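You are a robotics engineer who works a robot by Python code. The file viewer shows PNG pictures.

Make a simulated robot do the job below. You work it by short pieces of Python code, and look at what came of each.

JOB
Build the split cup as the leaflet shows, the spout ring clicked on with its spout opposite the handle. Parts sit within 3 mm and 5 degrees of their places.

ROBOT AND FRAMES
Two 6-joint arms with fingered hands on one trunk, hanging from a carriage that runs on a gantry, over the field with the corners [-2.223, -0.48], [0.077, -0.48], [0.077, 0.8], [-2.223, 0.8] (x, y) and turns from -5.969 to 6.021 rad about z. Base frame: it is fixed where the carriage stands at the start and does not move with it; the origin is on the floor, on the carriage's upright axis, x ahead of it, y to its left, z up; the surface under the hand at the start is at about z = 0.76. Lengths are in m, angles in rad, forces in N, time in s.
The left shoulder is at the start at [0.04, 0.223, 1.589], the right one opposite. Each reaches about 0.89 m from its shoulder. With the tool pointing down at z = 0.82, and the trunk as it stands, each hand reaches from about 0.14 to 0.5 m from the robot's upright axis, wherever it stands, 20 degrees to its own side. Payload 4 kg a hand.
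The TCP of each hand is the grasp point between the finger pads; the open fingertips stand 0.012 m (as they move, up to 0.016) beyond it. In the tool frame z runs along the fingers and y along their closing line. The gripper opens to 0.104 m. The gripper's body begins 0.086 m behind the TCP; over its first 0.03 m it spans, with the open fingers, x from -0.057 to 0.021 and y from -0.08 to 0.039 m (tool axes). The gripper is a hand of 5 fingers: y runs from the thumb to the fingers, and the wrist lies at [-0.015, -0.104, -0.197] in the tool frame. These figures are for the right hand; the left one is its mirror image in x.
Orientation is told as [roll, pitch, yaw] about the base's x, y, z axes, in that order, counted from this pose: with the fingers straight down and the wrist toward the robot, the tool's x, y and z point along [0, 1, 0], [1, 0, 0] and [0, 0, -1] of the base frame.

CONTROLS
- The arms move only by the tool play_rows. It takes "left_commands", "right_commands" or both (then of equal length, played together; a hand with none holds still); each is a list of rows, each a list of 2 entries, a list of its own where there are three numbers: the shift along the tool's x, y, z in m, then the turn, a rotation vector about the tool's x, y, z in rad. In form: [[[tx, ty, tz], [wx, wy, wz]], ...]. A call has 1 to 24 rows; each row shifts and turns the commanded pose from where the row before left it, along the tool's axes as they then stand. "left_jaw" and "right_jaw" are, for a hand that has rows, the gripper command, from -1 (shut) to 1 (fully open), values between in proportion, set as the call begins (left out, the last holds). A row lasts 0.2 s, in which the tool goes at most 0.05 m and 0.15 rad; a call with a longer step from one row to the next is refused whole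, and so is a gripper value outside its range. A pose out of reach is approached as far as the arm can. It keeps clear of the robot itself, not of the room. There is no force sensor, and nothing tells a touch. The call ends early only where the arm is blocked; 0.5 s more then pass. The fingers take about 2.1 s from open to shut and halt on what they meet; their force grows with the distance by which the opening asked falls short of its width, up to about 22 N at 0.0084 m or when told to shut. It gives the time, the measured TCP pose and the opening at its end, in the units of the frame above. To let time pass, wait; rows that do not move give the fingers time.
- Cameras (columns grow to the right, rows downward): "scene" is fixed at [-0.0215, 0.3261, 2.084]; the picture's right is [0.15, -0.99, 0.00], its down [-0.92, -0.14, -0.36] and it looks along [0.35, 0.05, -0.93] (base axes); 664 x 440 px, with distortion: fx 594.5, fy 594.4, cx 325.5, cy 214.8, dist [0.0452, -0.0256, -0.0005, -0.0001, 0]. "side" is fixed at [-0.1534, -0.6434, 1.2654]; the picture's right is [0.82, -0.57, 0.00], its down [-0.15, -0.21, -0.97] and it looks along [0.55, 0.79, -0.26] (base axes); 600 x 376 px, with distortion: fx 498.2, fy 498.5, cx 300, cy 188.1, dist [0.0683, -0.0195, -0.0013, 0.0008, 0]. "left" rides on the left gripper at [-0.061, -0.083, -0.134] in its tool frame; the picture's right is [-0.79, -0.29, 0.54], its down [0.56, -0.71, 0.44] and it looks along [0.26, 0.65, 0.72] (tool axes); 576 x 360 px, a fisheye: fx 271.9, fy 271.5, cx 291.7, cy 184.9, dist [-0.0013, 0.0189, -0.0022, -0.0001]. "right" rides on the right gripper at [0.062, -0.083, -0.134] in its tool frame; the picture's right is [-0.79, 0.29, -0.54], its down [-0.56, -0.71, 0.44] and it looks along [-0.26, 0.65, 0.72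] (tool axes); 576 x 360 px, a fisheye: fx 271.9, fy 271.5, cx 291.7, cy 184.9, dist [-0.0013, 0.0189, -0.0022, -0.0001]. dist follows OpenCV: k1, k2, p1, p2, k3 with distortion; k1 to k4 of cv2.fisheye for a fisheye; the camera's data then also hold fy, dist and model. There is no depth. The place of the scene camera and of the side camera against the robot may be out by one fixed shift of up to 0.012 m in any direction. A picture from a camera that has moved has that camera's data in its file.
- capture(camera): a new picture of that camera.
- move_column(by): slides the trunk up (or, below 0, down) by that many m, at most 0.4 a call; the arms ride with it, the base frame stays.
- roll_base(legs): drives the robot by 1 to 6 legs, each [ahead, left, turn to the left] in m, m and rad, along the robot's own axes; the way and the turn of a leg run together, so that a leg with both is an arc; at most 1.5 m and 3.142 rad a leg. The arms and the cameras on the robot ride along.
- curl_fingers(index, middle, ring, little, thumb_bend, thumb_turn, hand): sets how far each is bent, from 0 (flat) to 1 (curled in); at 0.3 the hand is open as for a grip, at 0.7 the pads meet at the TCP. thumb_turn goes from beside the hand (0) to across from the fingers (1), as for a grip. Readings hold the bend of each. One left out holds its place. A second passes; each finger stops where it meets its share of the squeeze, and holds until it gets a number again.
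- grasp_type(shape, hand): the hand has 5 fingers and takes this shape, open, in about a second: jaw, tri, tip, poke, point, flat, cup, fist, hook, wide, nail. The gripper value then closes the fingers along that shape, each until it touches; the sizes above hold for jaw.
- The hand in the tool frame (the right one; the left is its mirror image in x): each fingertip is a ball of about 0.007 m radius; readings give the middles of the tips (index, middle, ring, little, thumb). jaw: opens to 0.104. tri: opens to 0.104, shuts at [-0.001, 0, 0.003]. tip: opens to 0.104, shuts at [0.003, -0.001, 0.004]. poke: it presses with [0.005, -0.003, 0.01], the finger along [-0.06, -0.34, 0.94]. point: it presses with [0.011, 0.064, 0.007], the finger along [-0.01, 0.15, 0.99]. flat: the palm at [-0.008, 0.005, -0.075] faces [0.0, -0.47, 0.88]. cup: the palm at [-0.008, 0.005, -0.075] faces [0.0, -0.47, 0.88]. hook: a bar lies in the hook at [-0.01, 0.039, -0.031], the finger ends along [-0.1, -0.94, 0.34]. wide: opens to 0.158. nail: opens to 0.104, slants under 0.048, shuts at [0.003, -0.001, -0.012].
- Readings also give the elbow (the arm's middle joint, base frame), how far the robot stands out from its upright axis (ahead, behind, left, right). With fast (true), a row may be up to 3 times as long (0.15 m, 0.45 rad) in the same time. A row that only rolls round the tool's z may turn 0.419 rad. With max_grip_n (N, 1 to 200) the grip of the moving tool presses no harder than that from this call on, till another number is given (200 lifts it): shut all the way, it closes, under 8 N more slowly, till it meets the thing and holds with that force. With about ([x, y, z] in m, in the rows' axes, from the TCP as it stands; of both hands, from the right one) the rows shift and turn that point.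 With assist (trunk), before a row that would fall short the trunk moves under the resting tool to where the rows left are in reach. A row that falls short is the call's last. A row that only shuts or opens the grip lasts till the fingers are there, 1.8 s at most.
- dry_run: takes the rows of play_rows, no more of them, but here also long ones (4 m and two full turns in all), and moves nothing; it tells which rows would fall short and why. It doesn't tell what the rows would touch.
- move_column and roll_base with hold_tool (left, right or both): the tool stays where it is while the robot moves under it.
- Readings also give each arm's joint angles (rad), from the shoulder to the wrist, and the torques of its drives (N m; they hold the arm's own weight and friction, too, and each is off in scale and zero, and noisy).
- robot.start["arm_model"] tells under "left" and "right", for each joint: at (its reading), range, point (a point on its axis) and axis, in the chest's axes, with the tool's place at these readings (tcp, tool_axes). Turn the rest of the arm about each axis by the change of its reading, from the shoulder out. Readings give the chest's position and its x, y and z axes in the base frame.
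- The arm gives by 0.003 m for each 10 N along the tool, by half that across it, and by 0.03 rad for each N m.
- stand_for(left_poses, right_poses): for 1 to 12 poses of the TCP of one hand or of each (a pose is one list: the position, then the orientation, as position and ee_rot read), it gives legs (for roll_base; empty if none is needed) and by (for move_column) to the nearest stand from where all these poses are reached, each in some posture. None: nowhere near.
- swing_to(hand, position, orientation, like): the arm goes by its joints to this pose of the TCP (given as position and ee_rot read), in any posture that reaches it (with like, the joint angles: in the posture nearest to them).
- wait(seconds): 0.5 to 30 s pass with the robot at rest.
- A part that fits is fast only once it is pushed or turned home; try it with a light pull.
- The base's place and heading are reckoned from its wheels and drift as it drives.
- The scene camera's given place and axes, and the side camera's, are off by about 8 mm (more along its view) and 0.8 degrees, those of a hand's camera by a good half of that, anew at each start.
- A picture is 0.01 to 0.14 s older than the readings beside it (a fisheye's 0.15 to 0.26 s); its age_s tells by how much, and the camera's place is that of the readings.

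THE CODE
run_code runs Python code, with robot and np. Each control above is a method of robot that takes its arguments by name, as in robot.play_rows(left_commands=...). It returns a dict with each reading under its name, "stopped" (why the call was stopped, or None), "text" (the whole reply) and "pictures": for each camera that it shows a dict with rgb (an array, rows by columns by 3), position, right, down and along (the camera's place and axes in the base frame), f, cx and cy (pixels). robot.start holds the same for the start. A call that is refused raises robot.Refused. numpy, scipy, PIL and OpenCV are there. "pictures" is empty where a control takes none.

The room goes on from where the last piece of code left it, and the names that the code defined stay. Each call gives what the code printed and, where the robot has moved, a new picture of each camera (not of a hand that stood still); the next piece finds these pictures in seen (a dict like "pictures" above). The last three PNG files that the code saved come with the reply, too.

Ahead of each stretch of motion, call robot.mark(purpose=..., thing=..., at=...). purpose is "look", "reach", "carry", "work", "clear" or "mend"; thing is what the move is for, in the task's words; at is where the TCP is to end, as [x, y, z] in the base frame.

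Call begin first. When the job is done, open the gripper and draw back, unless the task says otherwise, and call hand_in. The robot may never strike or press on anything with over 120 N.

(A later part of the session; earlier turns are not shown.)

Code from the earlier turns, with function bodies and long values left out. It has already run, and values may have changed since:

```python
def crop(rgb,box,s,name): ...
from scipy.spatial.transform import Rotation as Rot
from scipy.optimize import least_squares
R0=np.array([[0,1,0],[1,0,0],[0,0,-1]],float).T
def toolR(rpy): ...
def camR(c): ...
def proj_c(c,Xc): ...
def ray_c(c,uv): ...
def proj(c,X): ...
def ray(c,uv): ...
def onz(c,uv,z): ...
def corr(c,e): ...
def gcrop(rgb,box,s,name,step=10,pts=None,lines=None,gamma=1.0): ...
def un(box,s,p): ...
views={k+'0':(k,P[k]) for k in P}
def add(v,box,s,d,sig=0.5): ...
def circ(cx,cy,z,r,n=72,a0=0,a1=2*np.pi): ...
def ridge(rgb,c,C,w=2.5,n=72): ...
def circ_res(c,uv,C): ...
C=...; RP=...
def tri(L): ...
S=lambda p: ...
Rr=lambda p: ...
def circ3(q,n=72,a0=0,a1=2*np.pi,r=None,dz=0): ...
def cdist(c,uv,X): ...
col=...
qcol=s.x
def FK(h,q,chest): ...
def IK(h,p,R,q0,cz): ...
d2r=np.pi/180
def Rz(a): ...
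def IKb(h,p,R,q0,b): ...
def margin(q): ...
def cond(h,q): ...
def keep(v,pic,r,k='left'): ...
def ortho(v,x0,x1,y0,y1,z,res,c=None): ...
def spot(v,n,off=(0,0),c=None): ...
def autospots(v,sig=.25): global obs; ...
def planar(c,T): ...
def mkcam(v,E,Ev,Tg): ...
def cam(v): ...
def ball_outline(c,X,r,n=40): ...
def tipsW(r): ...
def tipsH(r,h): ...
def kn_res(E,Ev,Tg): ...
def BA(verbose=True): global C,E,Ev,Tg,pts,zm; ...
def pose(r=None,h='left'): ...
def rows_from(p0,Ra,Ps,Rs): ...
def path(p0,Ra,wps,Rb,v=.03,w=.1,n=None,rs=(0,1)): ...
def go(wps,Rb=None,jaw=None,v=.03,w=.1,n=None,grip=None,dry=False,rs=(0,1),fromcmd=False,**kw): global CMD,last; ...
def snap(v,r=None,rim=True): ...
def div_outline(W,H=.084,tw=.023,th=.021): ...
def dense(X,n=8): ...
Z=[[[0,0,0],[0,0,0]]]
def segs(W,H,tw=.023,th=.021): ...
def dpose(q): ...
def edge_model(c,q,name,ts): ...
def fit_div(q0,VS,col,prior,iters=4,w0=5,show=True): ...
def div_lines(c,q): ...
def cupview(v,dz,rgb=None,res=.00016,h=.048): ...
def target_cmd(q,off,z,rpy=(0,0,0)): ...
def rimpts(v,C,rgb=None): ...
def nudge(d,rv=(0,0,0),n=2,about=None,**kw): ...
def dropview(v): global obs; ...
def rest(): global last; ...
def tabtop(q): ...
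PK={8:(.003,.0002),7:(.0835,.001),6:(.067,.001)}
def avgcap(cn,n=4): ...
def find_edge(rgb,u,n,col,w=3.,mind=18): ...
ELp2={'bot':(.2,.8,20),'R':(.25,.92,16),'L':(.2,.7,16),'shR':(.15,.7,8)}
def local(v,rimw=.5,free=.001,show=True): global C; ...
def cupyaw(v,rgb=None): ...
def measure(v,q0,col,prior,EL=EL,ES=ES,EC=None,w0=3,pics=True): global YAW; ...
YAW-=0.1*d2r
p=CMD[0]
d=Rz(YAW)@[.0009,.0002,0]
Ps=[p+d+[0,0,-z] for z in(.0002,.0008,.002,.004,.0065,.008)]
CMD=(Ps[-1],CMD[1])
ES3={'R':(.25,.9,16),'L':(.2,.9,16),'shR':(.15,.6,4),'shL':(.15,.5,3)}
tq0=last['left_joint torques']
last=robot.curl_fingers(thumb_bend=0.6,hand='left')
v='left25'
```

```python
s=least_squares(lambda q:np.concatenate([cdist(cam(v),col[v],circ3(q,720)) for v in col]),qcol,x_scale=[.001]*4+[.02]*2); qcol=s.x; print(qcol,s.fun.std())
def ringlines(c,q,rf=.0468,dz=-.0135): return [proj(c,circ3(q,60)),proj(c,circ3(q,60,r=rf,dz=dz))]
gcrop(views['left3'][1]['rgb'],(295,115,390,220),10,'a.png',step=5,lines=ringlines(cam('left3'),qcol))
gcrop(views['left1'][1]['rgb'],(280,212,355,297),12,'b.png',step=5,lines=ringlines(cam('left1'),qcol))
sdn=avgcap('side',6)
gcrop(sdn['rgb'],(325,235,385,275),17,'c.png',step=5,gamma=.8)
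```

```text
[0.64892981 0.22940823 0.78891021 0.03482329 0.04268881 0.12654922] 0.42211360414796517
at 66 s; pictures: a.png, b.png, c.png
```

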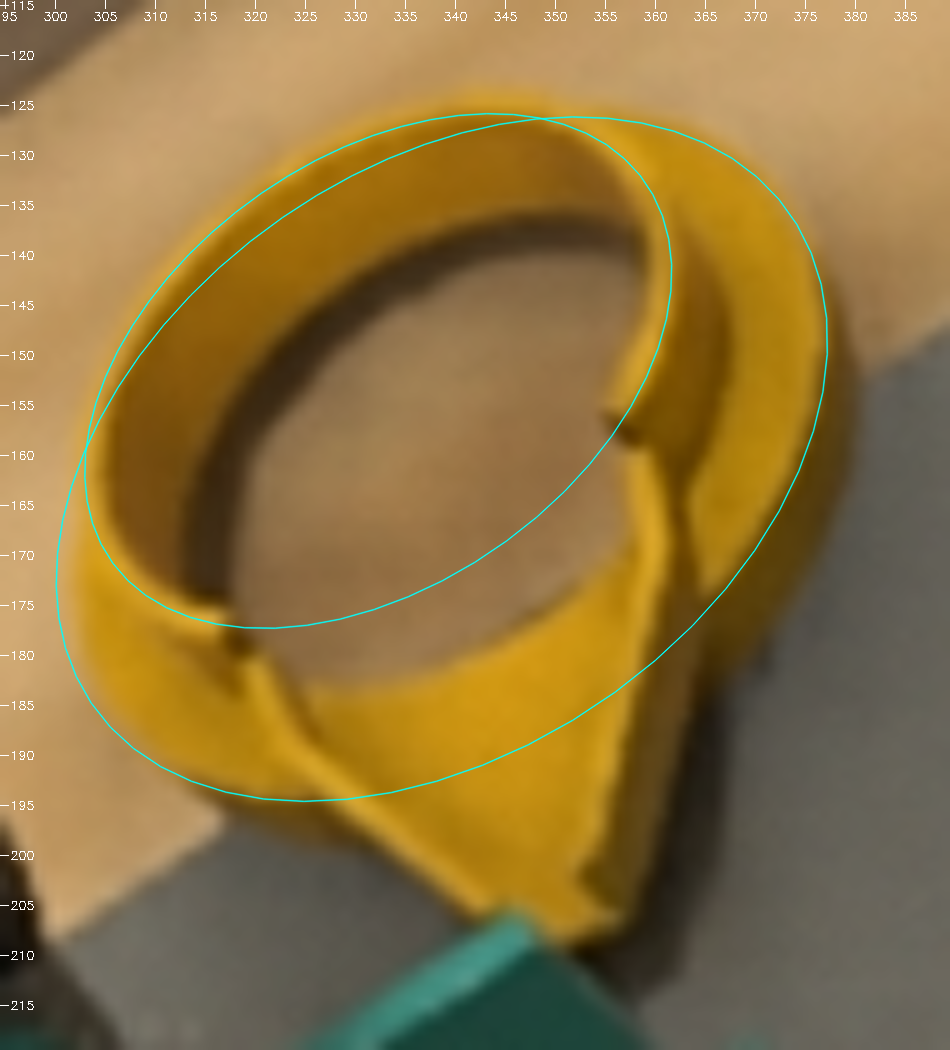

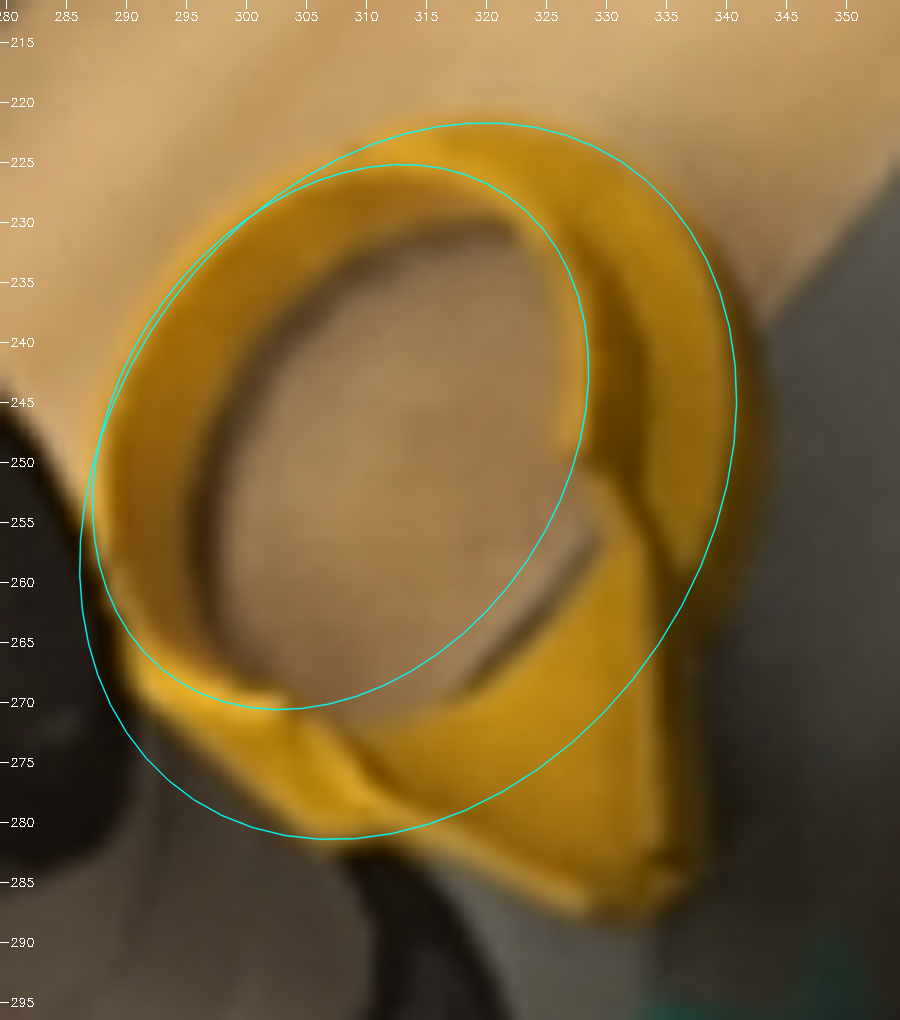

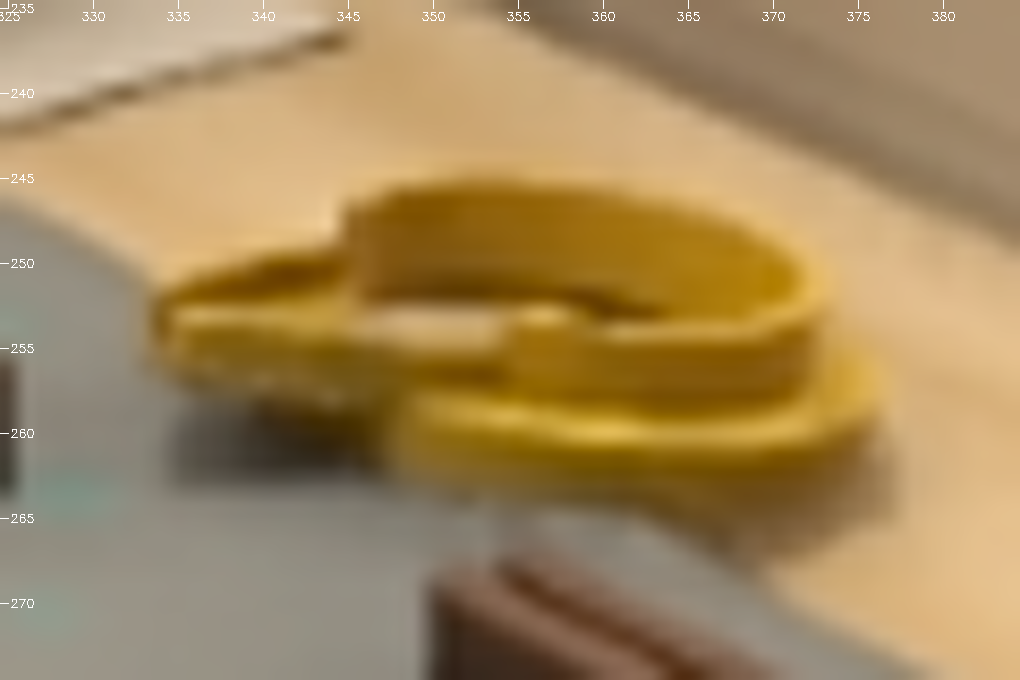

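```python
A3=lambda L:[un((295,115),10,p) for p in L]; A1=lambda L:[un((280,212),12,p) for p in L]; AS=lambda L:[un((325,235),17,p) for p in L]
RO=[('left3','c',A3([(215,622),(160,603),(110,555),(90,480),(100,400),(150,300),(230,205),(330,140),(420,108),(500,103),(580,130),(640,190),(660,260),(648,330),(622,395)])),
('left3','f',A3([(700,135),(770,185),(812,260),(822,350),(805,440),(760,530),(715,595),(75,560),(88,650),(130,730),(200,775),(280,795)])),
('left3','s',A3([(858,390),(845,480),(805,580),(745,660),(260,835),(340,850)])),
('left3','b',A3([(725,300),(733,360),(720,440),(692,500)])),
('left3','i',A3([(190,600),(183,540),(200,460),(260,365),(350,280),(450,228),(550,210),(630,222)])),
('left1','c',A1([(270,705),(190,690),(135,630),(100,530),(105,430),(150,320),(230,230),(320,178),(410,160),(490,178),(550,235),(580,320),(575,420)])),
('left1','f',A1([(520,118),(620,150),(690,230),(730,330),(735,430),(715,520),(690,570)])),
('left1','s',A1([(775,400),(768,500),(730,610)])),
('left1','i',A1([(195,640),(186,540),(210,430),(270,330),(360,255),(450,222)])),
('side0','c',AS([(360,205),(430,187),(520,182),(620,190),(720,215),(800,258),(822,290),(790,322),(720,332),(630,332)])),
('side0','f',AS([(430,415),(520,432),(620,440),(720,440),(810,424),(880,385)])),
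('side0','s',AS([(420,482),(520,495),(640,500),(760,490),(850,450)])),
('right0','c',col['right0']),('scene0','c',col['scene0'])]
def rcirc(q,g,k,n=720):
    r,dz={'c':(g[0],0),'f':(g[1],g[2]),'s':(g[1],g[3]),'b':(g[0]+.0013,g[2]),'i':(g[0]-.0013,g[4])}[k]
    return circ3(np.r_[q[:3],0,q[3:5]],n,r=r,dz=dz)
s=least_squares(lambda x:np.concatenate([cdist(cam(v),np.array(U),proj.__self__ if 0 else rcirc(x[:5],x[5:],k)) for v,k,U in RO]),np.r_[qcol[:3],qcol[4:6],.035,.0468,-.012,-.022,-.015],x_scale=[.001]*3+[.02]*2+[.001]*5,loss='soft_l1',f_scale=.4)
qr=s.x[:5]; GR=s.x[5:]; print(qr.round(4),(qr[3:]/d2r).round(1),(GR*1000).round(1),s.fun.std())
Rtilt=Rot.from_rotvec([qr[3],qr[4],0]).as_matrix()
print('skirt low/high z',rcirc(qr,GR,'s')[:,2].min(),rcirc(qr,GR,'s')[:,2].max())
for nm,L in dict(endL=[('left3',A3([(222,620)])[0]),('left1',A1([(283,705)])[0]),('right0',Rr((300,335))),('scene0',S((258,420)))],endR=[('left3',A3([(615,412)])[0]),('left1',A1([(570,450)])[0]),('right0',Rr((512,595))),('scene0',S((556,505)))],
    tipL=[('left1',A1([(585,905)])[0]),('right0',Rr((112,668))),('scene0',S((298,712)))],tipR=[('left3',A3([(590,868)])[0]),('left1',A1([(655,848)])[0]),('right0',Rr((155,737))),('scene0',S((365,728)))]).items():
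    X,e=tri(L); l=Rtilt.T@(X-qr[:3]); print(nm,(l*1000).round(1),'ang',round(np.degrees(np.arctan2(l[1],l[0]))%360,1),e)
```

```text
[0.6491 0.2293 0.7895 0.0026 0.1339] [0.1 7.7] [ 34.8  46.3 -14.7 -24.9 -17.4] 0.39730523049223276
skirt low/high z 0.7586679802002906 0.7710286305192483
endL [-20.8  27.4  -1.1] ang 127.2 [0.5, 0.5, 0.2, 0.3]
endR [-30.  -17.3   0.2] ang 210.0 [0.4, 0.4, 0.3, 0.2]
tipL [-67.5  17.5  -5.4] ang 165.5 [0.1, 0.4, 0.3]
tipR [-70.1   7.5  -4.8] ang 173.9 [0.8, 0.3, 0.1, 0.2]
at 66 s; pictures: none, as the robot has not moved
```

```python
p=CMD[0]
robot.mark(purpose='clear',thing='pink divider (near one)',at=(p+[.003,0,.03]).tolist())
Ps=[p+[x,0,z] for x,z in((.0015,0.0),(.003,.002),(.0035,.008),(.0035,.018),(.0035,.03))]
last=robot.play_rows(left_commands=rows_from(CMD[0],CMD[1],Ps,[CMD[1]]*5)); CMD=(Ps[-1],CMD[1]); rest()
v='left26'; keep(v,avgcap('left',2),last); autospots(v); RP[v]=rimpts(v,C); local(v); cupyaw(v)
gcrop(views[v][1]['rgb'],(250,175,400,325),7,'a.png',gamma=.6)
gcrop(avgcap('side')['rgb'],(272,225,332,285),14,'b.png',gamma=.6,step=5)
b0=last['robot x, y, heading']; q=np.array(last['left_joint angles'])
def leafdist(X):
    a=np.array([.539,.378,.761]); u=np.array([.15,0,.262]); t=np.clip((X-a)@u/(u@u),0,1); n=a+t*u; n[1]=max(X[1],.378); return np.linalg.norm(X-n)
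for cz in(1.39,1.37):
  for psi in(-62,-68,-75):
    for fr in(0,.5,1):
        Rp=toolR((0,0,psi*d2r)); ax=np.array([qr[3],qr[4],0]); yl=Rp[:,1]; rv=ax-(1-fr)*(ax@yl)*yl; Rq=Rot.from_rotvec(rv).as_matrix()@Rp
        qq,e,J=IKb('left',qr[:3]+[0,0,-.002],Rq,np.array([.6,.2,0,1,.6,-1,-1]),(b0[0],b0[1],b0[2],cz))
        print(cz,psi,fr,np.round(qq,2),round(e,4),'wrist',J[5].round(3),'leaf',round(leafdist(J[5]),3),round(leafdist(J[6]),3))
```

```text
rest [0.3825, 0.1243, 0.9121] [-0.022, -0.094, -0.042] 0.0075
left26 Ev [ 0.2  0.7 -0.4 -0.9  0.5  0.2] cup shift [-0.04 -0.06] C [0.3987 0.1257 0.8578 0.0415] res 0.34
ribs 9 dx mm -0.22 dyaw deg -0.18 [-0.12 -0.04  0.28  0.   -0.   -0.02  0.    0.09 -0.07]
1.39 -62 0 [ 0.32  0.51  0.    0.96  1.04 -1.08 -1.18] 0.0 wrist [0.619 0.317 0.991] leaf 0.076 0.088
1.39 -62 0.5 [ 0.39  0.51  0.    0.85  1.07 -1.12 -1.22] 0.0 wrist [0.63  0.323 0.99 ] leaf 0.066 0.083
1.39 -62 1 [ 0.48  0.51  0.    0.71  1.09 -1.16 -1.27] 0.0 wrist [0.64  0.328 0.988] leaf 0.056 0.079
1.39 -68 0 [ 0.38  0.51  0.    0.87  1.08 -1.13 -1.33] 0.0 wrist [0.628 0.322 0.99 ] leaf 0.067 0.085
1.39 -68 0.5 [ 0.47  0.51  0.    0.73  1.09 -1.17 -1.38] 0.0 wrist [0.639 0.327 0.989] leaf 0.058 0.081
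1.39 -68 1 [ 0.63  0.5   0.    0.45  1.08 -1.19 -1.49] 0.0 wrist [0.65  0.331 0.987] leaf 0.049 0.078
1.39 -75 0 [ 0.46  0.51  0.    0.74  1.11 -1.19 -1.52] 0.0 wrist [0.639 0.327 0.988] leaf 0.058 0.081
1.39 -75 0.5 [ 0.62  0.5   0.    0.47  1.09 -1.22 -1.62] 0.0 wrist [0.651 0.33  0.987] leaf 0.05 0.08
1.39 -75 1 [ 0.69  0.5   0.    0.36  1.07 -1.23 -1.64] 0.0073 wrist [0.654 0.33  0.989] leaf 0.05 0.08
1.37 -62 0 [ 0.28  0.54  0.    1.07  1.04 -1.11 -1.1 ] 0.0 wrist [0.619 0.317 0.991] leaf 0.076 0.088
1.37 -62 0.5 [ 0.34  0.54  0.    0.99  1.07 -1.16 -1.13] 0.0 wrist [0.63  0.323 0.99 ] leaf 0.066 0.083
1.37 -62 1 [ 0.41  0.54  0.    0.88  1.09 -1.2  -1.16] 0.0 wrist [0.64  0.328 0.988] leaf 0.056 0.079
1.37 -68 0 [ 0.33  0.54  0.    1.    1.08 -1.16 -1.25] 0.0 wrist [0.628 0.322 0.99 ] leaf 0.067 0.085
1.37 -68 0.5 [ 0.4   0.54  0.    0.9   1.1  -1.21 -1.28] 0.0 wrist [0.639 0.327 0.989] leaf 0.058 0.081
1.37 -68 1 [ 0.49  0.53  0.    0.75  1.1  -1.26 -1.32] 0.0 wrist [0.65  0.331 0.987] leaf 0.049 0.078
1.37 -75 0 [ 0.39  0.54  0.    0.9   1.12 -1.23 -1.42] 0.0 wrist [0.638 0.327 0.988] leaf 0.058 0.081
1.37 -75 0.5 [ 0.49  0.53  0.    0.76  1.11 -1.28 -1.46] 0.0 wrist [0.651 0.33  0.987] leaf 0.05 0.08
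1.37 -75 1 [ 0.65  0.51  0.    0.49  1.08 -1.3  -1.56] 0.0 wrist [0.663 0.334 0.985] leaf 0.045 0.079
at 68 s; pictures: scene, left, side, a.png, b.png
```

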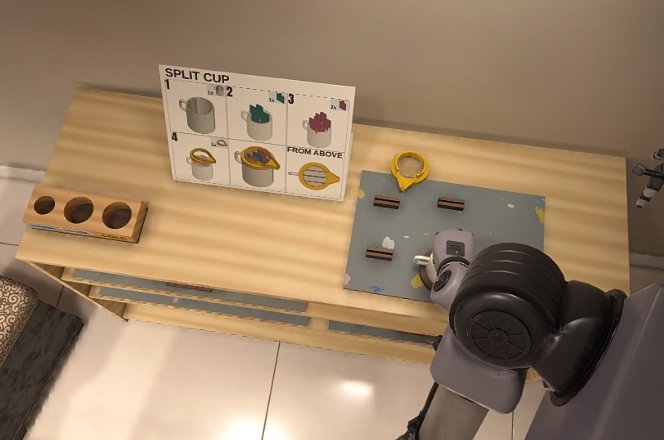

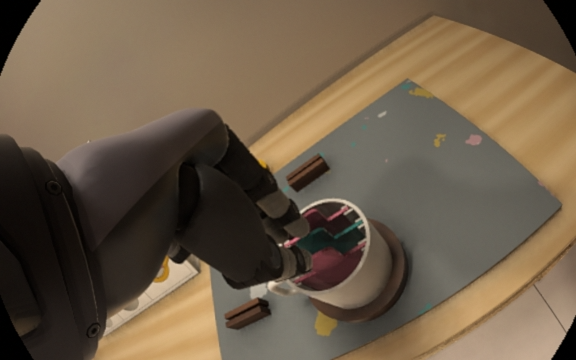

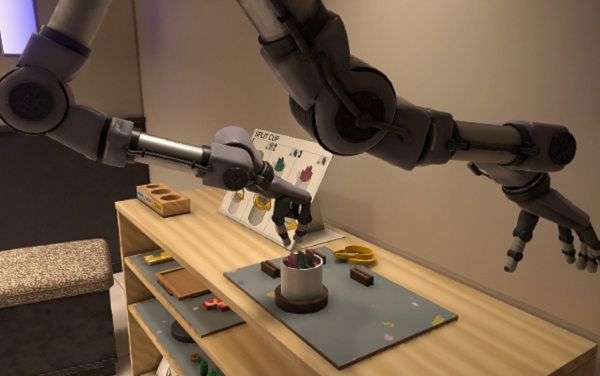

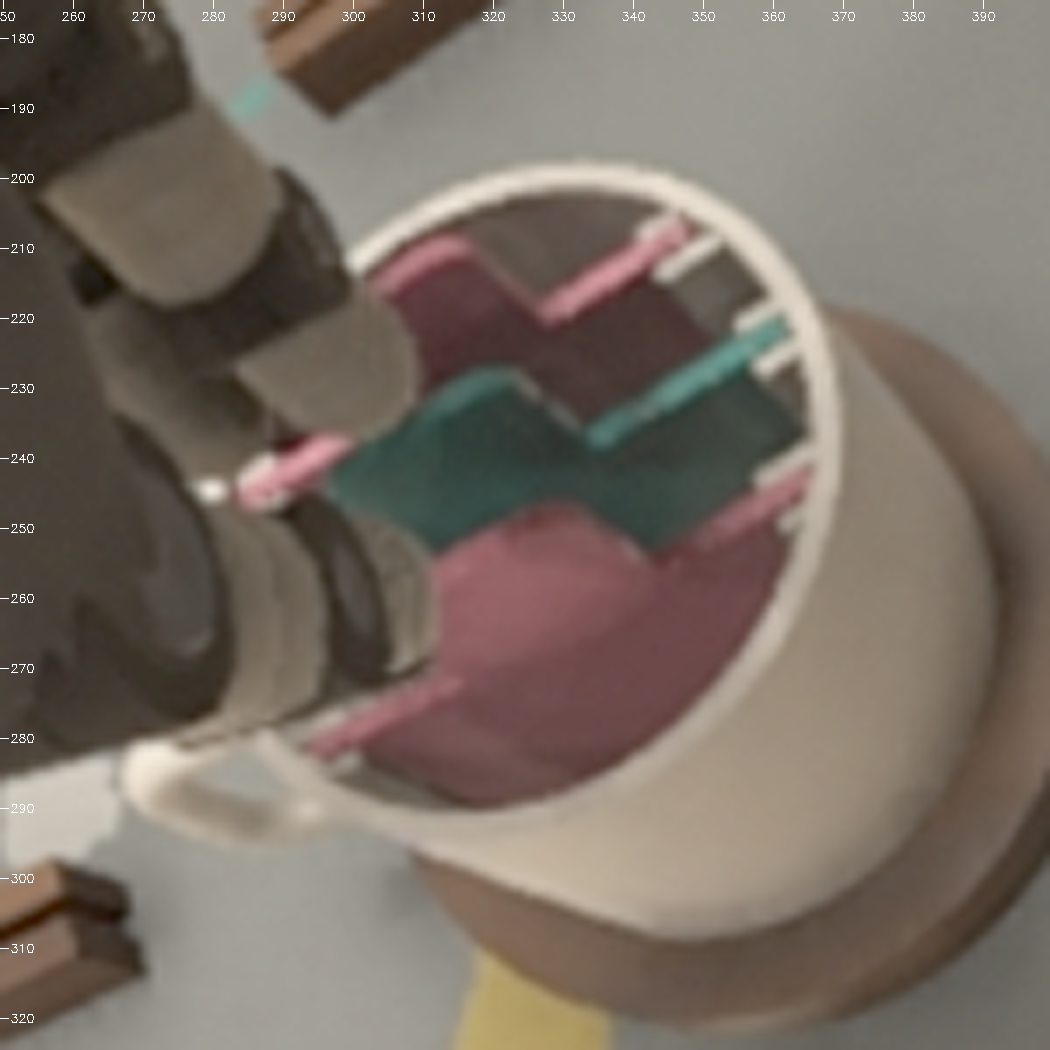

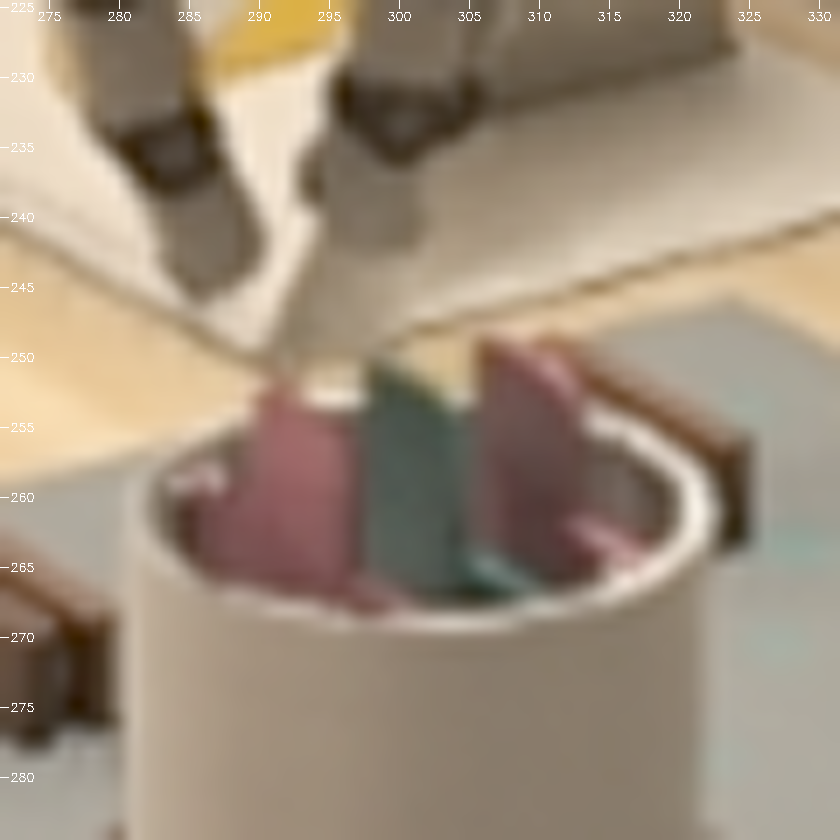

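```python
psi=-66*d2r; Rp=toolR((0,0,psi)); ax=np.array([qr[3],qr[4],0]); yl=Rp[:,1]; RRg=Rot.from_rotvec(ax-(ax@yl)*yl).as_matrix()@Rp
Rring0=Rtilt@Rz(169*d2r)   # ring frame: x toward the spout
Rfin=Rz(YAW-np.pi/2)@Rring0.T@RRg; print('final rpy',Rot.from_matrix(Rfin@R0.T).as_euler('xyz')/d2r)
for z in(.87,.91):
    qq,e,J=IKb('left',(C[0],C[1],z),Rfin,np.array([-.3,0,0,1.8,0,-.8,.5]),(b0[0],b0[1],b0[2],1.489)); print(np.round(qq,2),round(e,4),round(margin(qq),2))
gp=qr[:3]+Rtilt@[0,0,-.002]; hov=gp+[0,0,.15]
wp=[(0.5,0.17,0.935),hov]
go(wp,RRg,fromcmd=True,v=.025,w=.09,dry=True)
```

```text
final rpy [ 6.94724034e+00 -1.59420487e-02  3.23674153e+01]
[-0.38 -0.23  0.    1.59 -0.93 -1.01  1.23] 0.0 0.18
[-0.41 -0.27  0.    1.74 -0.9  -1.08  1.11] 0.0 0.13
every row is in reach
left fingertips at the last pose, as now bent (base frame): [[0.643, 0.226, 0.933], [0.66, 0.229, 0.934], [0.673, 0.241, 1.002], [0.686, 0.25, 1.009], [0.642, 0.249, 0.935]]
at 68 s; pictures: scene, side
```

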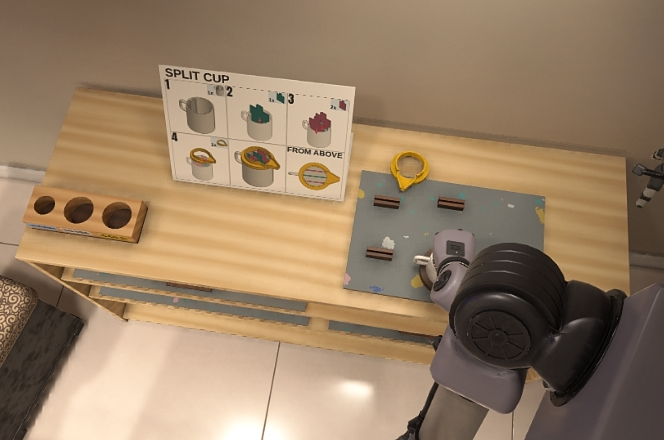

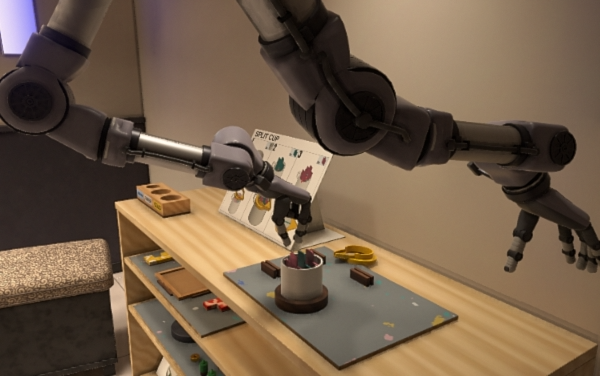

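```python
robot.mark(purpose='reach',thing='spout ring',at=gp.tolist())
go(wp,RRg,fromcmd=True,v=.025,w=.09,jaw=.7); rest(); print(last['left_fingertips'],last['left_joint angles'])
v='left27'; keep(v,avgcap('left',2),last); print(autospots(v))
def wristpts():
    p,R=pose(); b=last['robot x, y, heading']; ch=np.array(last['chest position']); A=np.array(last['chest axes']).T
    J=FK('left',np.array(last['left_joint angles']),np.zeros(3)); M=A if np.linalg.norm(A@J[0]+ch-p)<np.linalg.norm(A.T@J[0]+ch-p) else A.T
    return J[2]@M.T+ch
J=wristpts(); print(J[5],J[6])
sc=avgcap('scene',2); c=cam('scene0')
gcrop(sc['rgb'],(320,80,470,230),7,'a.png',lines=[ball_outline(c,J[5],.04),ball_outline(c,J[5],.06),proj(c,np.array([[.539,.378,.761],[.689,.378,1.023]])+[0,0,.15])],pts=proj(c,J[5:7]))
sd=avgcap('side',2); c=cam('side0')
gcrop(sd['rgb'],(250,60,420,280),5,'b.png',lines=[ball_outline(c,J[5],.04),ball_outline(c,J[5],.06)],pts=proj(c,J[5:7]),gamma=.7)
```

```text
t 71.8 stop None pos [0.649, 0.2277, 0.9378] rot [0.002, 0.055, -1.152] w 0.0915 chest z 1.4889 err mm [ 0.2 -1.6  0.3]
rest [0.649, 0.2279, 0.9378] [0.004, 0.055, -1.152] 0.0915
[[-0.0102, 0.0512, 0.0037], [0.0101, 0.0507, 0.0043], [0.0261, -0.0069, -0.0551], [0.0421, -0.009, -0.0615], [-0.0004, -0.0523, 0.0027]] [0.257, 0.583, 0.0, 1.183, 1.082, -1.19, -1.096]
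['m1', 'm2', 'm3', 'm4', 'm5', 'm6', 'm7', 'm8', 'm9', 'm10', 'm11', 'm12']
[0.62355091 0.31984943 1.14062693] [0.63613748 0.29194277 1.09495762]
at 72 s; pictures: scene, left, side, a.png, b.png
```

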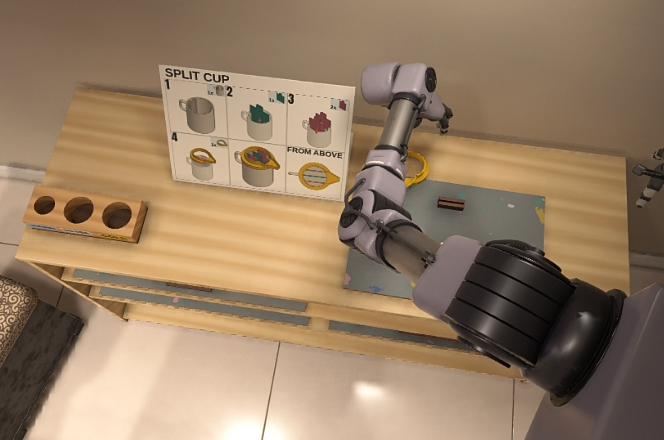

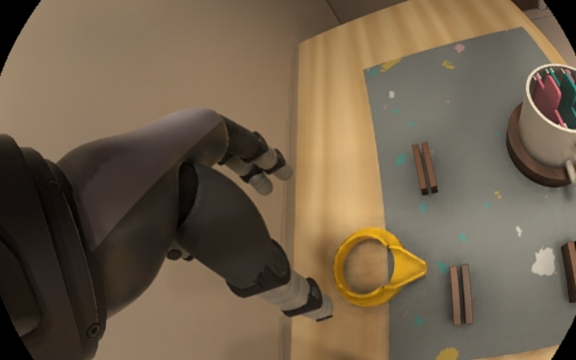

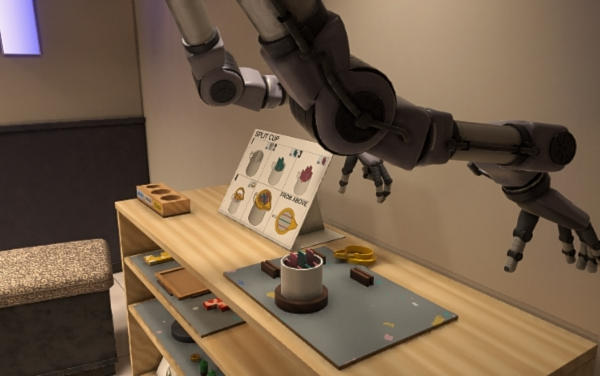

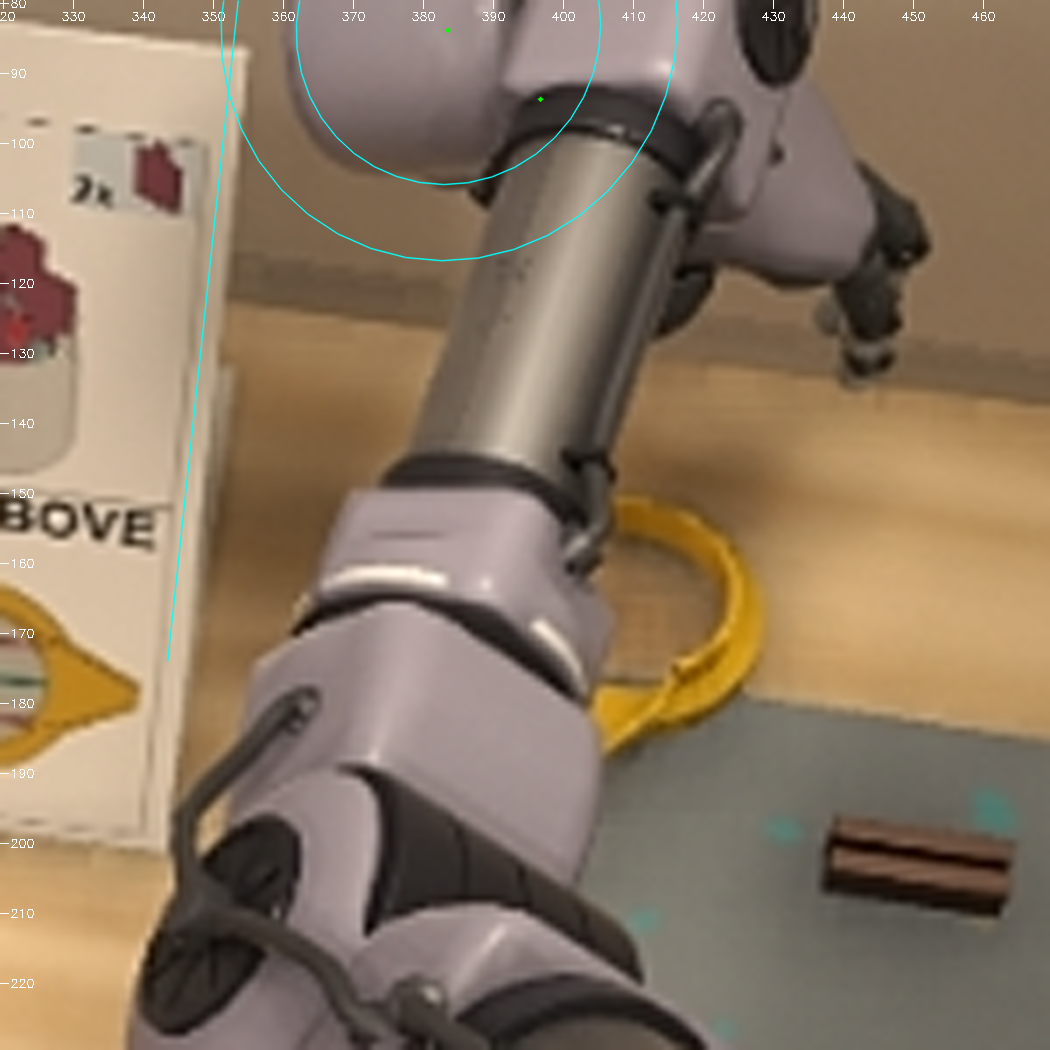

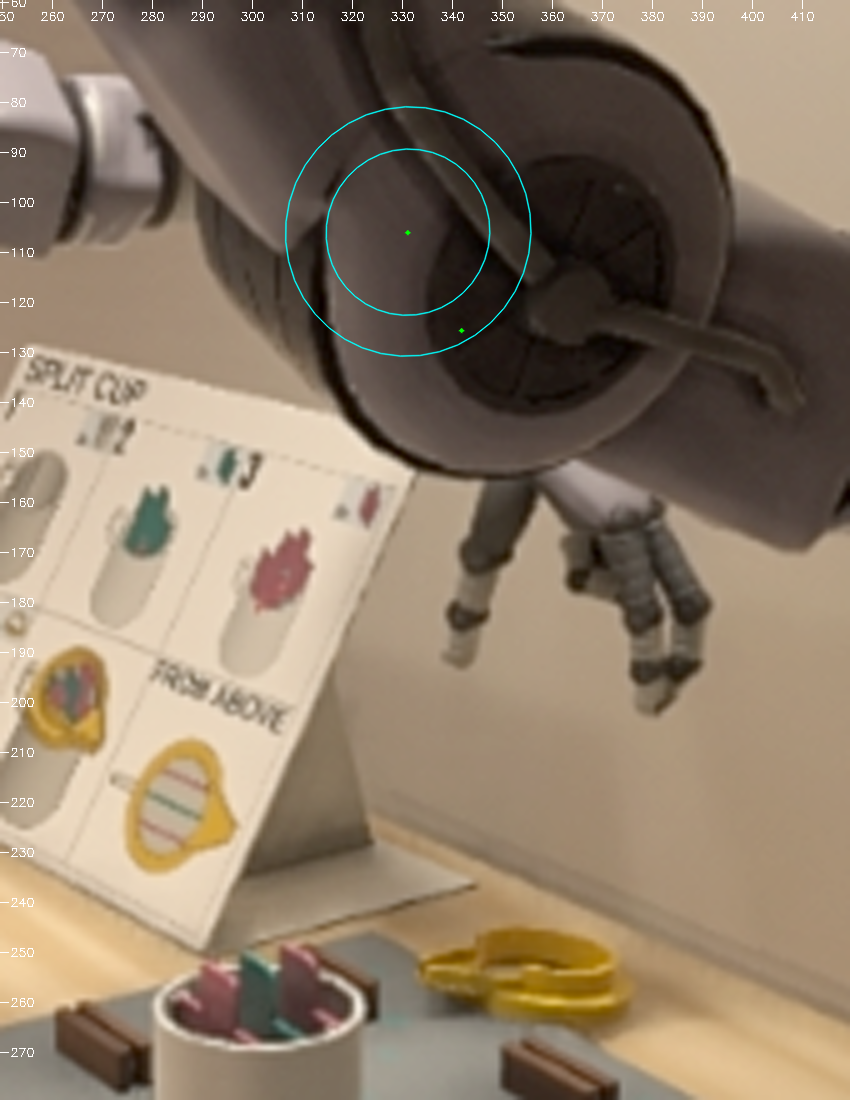

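```python
RP.pop('left27',None); local('left27')
last=robot.move_column(by=-0.12); print(last['stopped'],last['left_position'],last['left_ee_rot'],last['right_position'],last['chest position'])
CMD=(CMD[0]+[0,0,-.12],CMD[1]); rest()
v='left28'; keep(v,avgcap('left',2),last); print(autospots(v)); local(v)
def rl(c,q): return [proj(c,rcirc(q,GR,k,60)) for k in 'cfs']
c=cam(v); gcrop(views[v][1]['rgb'],(230,140,420,345),5,'a.png',lines=rl(c,qr)+[ball_outline(c,x,.007) for x in tipsW(last)[[0,1,4]]],gamma=.8)
c=cam('left27'); gcrop(views['left27'][1]['rgb'],(322,215,437,320),9,'b.png',lines=rl(c,qr),gamma=.9,step=5)
```

```text
left27 Ev [-0.6  0.1  0.7  0.8 -0.8  0.2] cup shift [0. 0.] C [0.3987 0.1257 0.8578 0.0415] res 0.41
None [0.6504, 0.2284, 0.8198] [0.004, 0.055, -1.152] [0.604, -0.2557, 0.8219] [0.026, -0.0255, 1.3692]
rest [0.65, 0.2283, 0.8193] [0.004, 0.055, -1.152] 0.0915
['m1', 'm2', 'm3', 'm4', 'm5', 'm6', 'm7', 'm8', 'm9', 'm10', 'm11']
left28 Ev [ 0.1  0.2  0.1  1.4  1.5 -0.4] cup shift [0. 0.] C [0.3987 0.1257 0.8578 0.0415] res 0.45
at 75 s; pictures: scene, right, left, side, a.png, b.png
```

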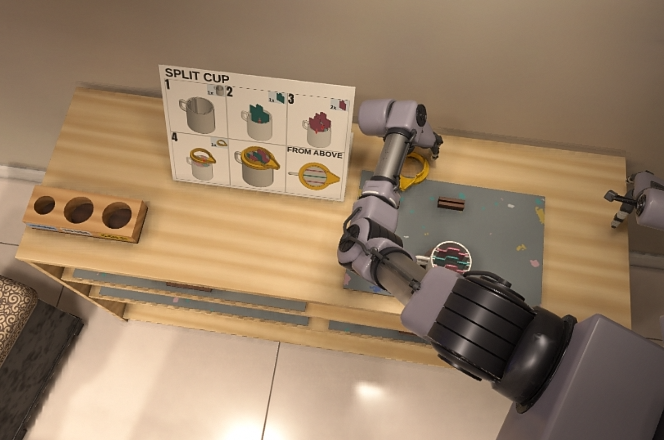

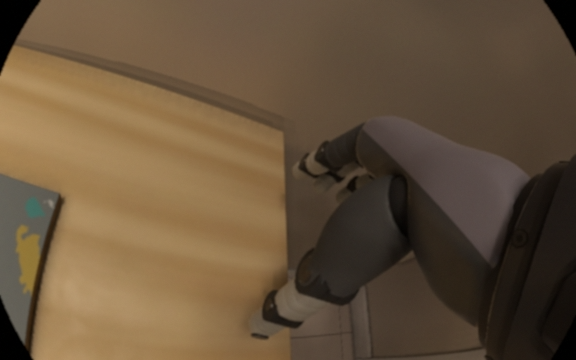

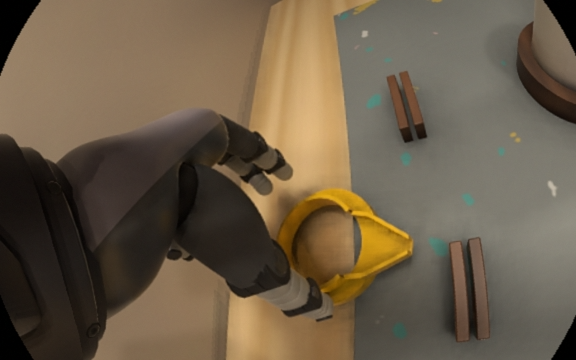

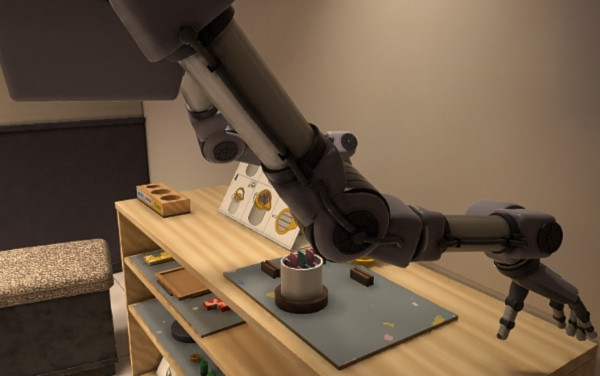

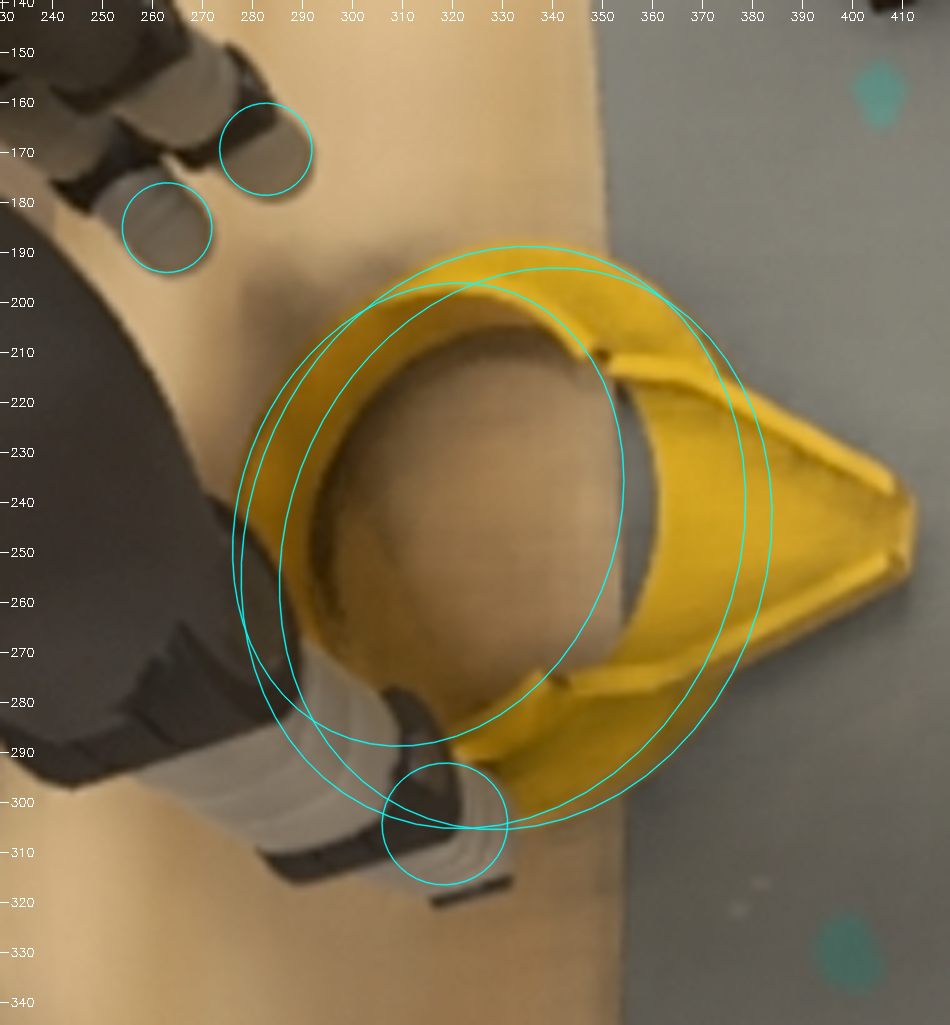

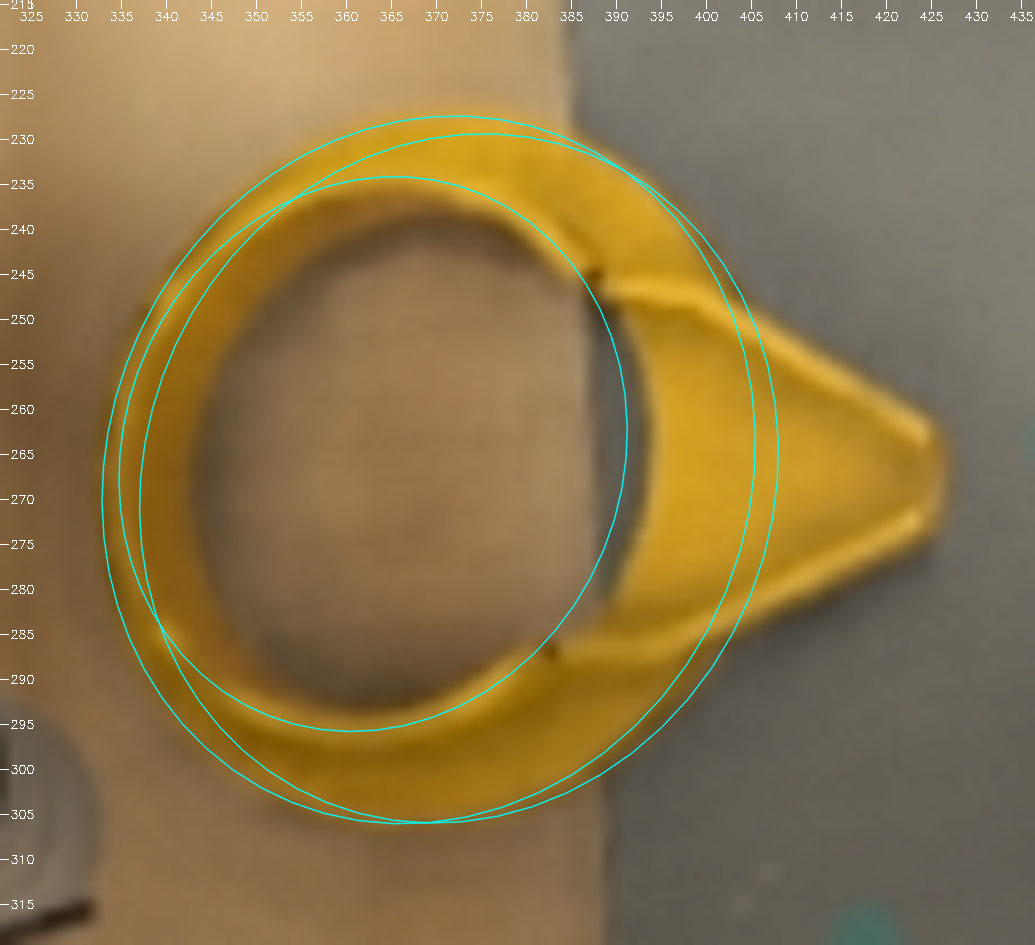

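```python
robot.mark(purpose='reach',thing='spout ring',at=gp.tolist())
go([CMD[0]+[-.001,.0006,-.0312]],CMD[1],fromcmd=True,n=5); print(last['left_joint torques'])
last=robot.play_rows(left_commands=Z,left_jaw=-1,max_grip_n=18); print(last['time_s'],last['left_position'],last['left_ee_rot'],last['left_width'],last['left_fingertips'],last['left_joint torques'])
rest(); print(last['left_fingertips'])
v='left29'; keep(v,avgcap('left',2),last); print(autospots(v)); local(v)
c=cam(v); gcrop(views[v][1]['rgb'],(230,140,420,335),5,'a.png',lines=rl(c,qr)+[ball_outline(c,x,.007) for x in tipsW(last)[[0,1,4]]],gamma=.8)
```

```text
t 76.1 stop None pos [0.6483, 0.2301, 0.7875] rot [0.002, 0.055, -1.152] w 0.0915 chest z 1.3691 err mm [0.5 0.2 1.2]
[17.75, 8.2, 0.03, 7.72, -0.17, 0.21, 0.04]
77.2 [0.6486, 0.2299, 0.788] [0.004, 0.055, -1.152] 0.0802 [[-0.0105, 0.0505, 0.0044], [0.0105, 0.0451, 0.004], [0.0261, -0.0069, -0.0551], [0.0421, -0.009, -0.0615], [-0.0011, -0.0456, 0.0027]] [17.15, 7.9, 0.15, 7.21, -0.25, 0.14, 0.05]
rest [0.6484, 0.2302, 0.7879] [0.004, 0.055, -1.152] 0.0778
[[-0.0105, 0.0505, 0.0044], [0.0094, 0.0458, 0.0026], [0.0261, -0.0069, -0.0551], [0.0421, -0.009, -0.0615], [0.0005, -0.0433, 0.0029]]
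['m1', 'm2', 'm3', 'm4', 'm5', 'm7', 'm8', 'm9', 'm10', 'm11']
left29 Ev [ 0.1  0.8  0.8  2.5  0.1 -1.5] cup shift [0. 0.] C [0.3987 0.1257 0.8578 0.0415] res 0.58
at 78 s; pictures: scene, left, side, a.png
```

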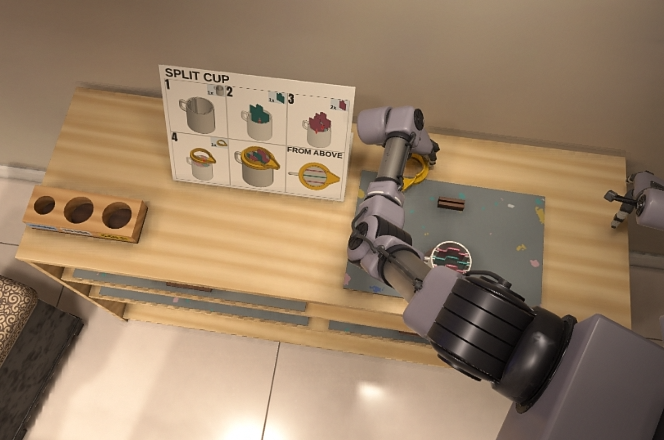

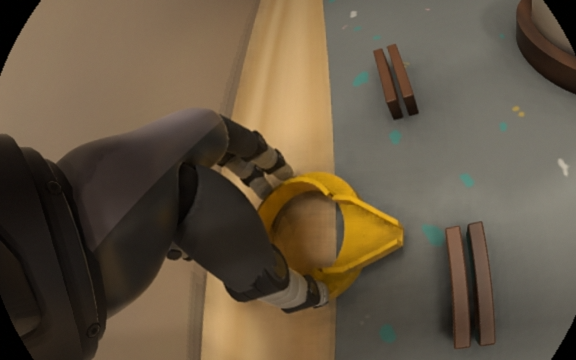

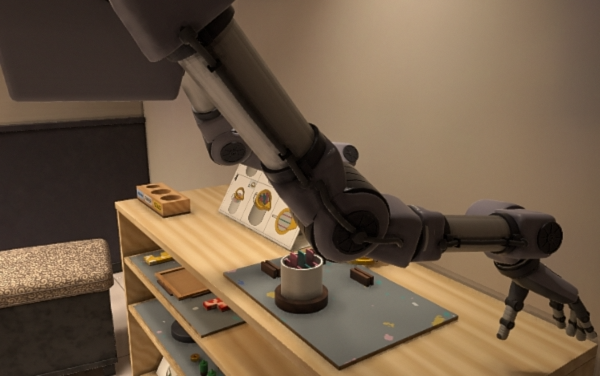

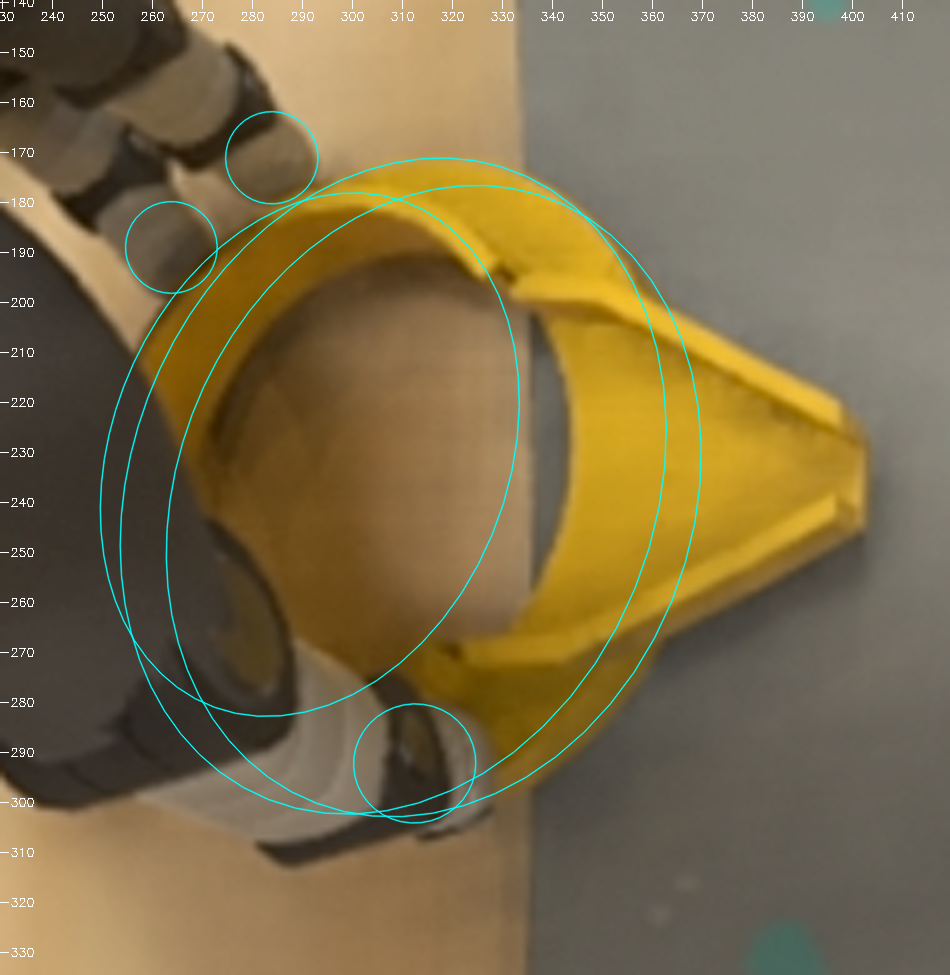

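```python
gcrop(views['left29'][1]['rgb'],(235,140,325,220),11,'a.png',gamma=.7,step=5)
gcrop(views['left29'][1]['rgb'],(275,250,365,320),11,'b.png',gamma=.6,step=5)
sc=avgcap('scene',4); c=cam('scene0')
gcrop(sc['rgb'],(390,130,450,200),14,'c.png',step=5,gamma=.7,lines=[ball_outline(c,x,.007) for x in tipsW(last)[[0,1,4]]])
print((tipsW(last)[[0,1,4]]-qr[:3])@Rtilt*1000, last['left_bend'])
```

```text
[[ 11.1894292  -49.17882337  -7.24926968]
 [ 27.06744323 -36.88807306  -2.98709568]
 [-17.44748977  40.79065325  -4.58278352]] [0.37, 0.41, 0.95, 0.96, 0.42, 0.99]
at 78 s; pictures: a.png, b.png, c.png
```

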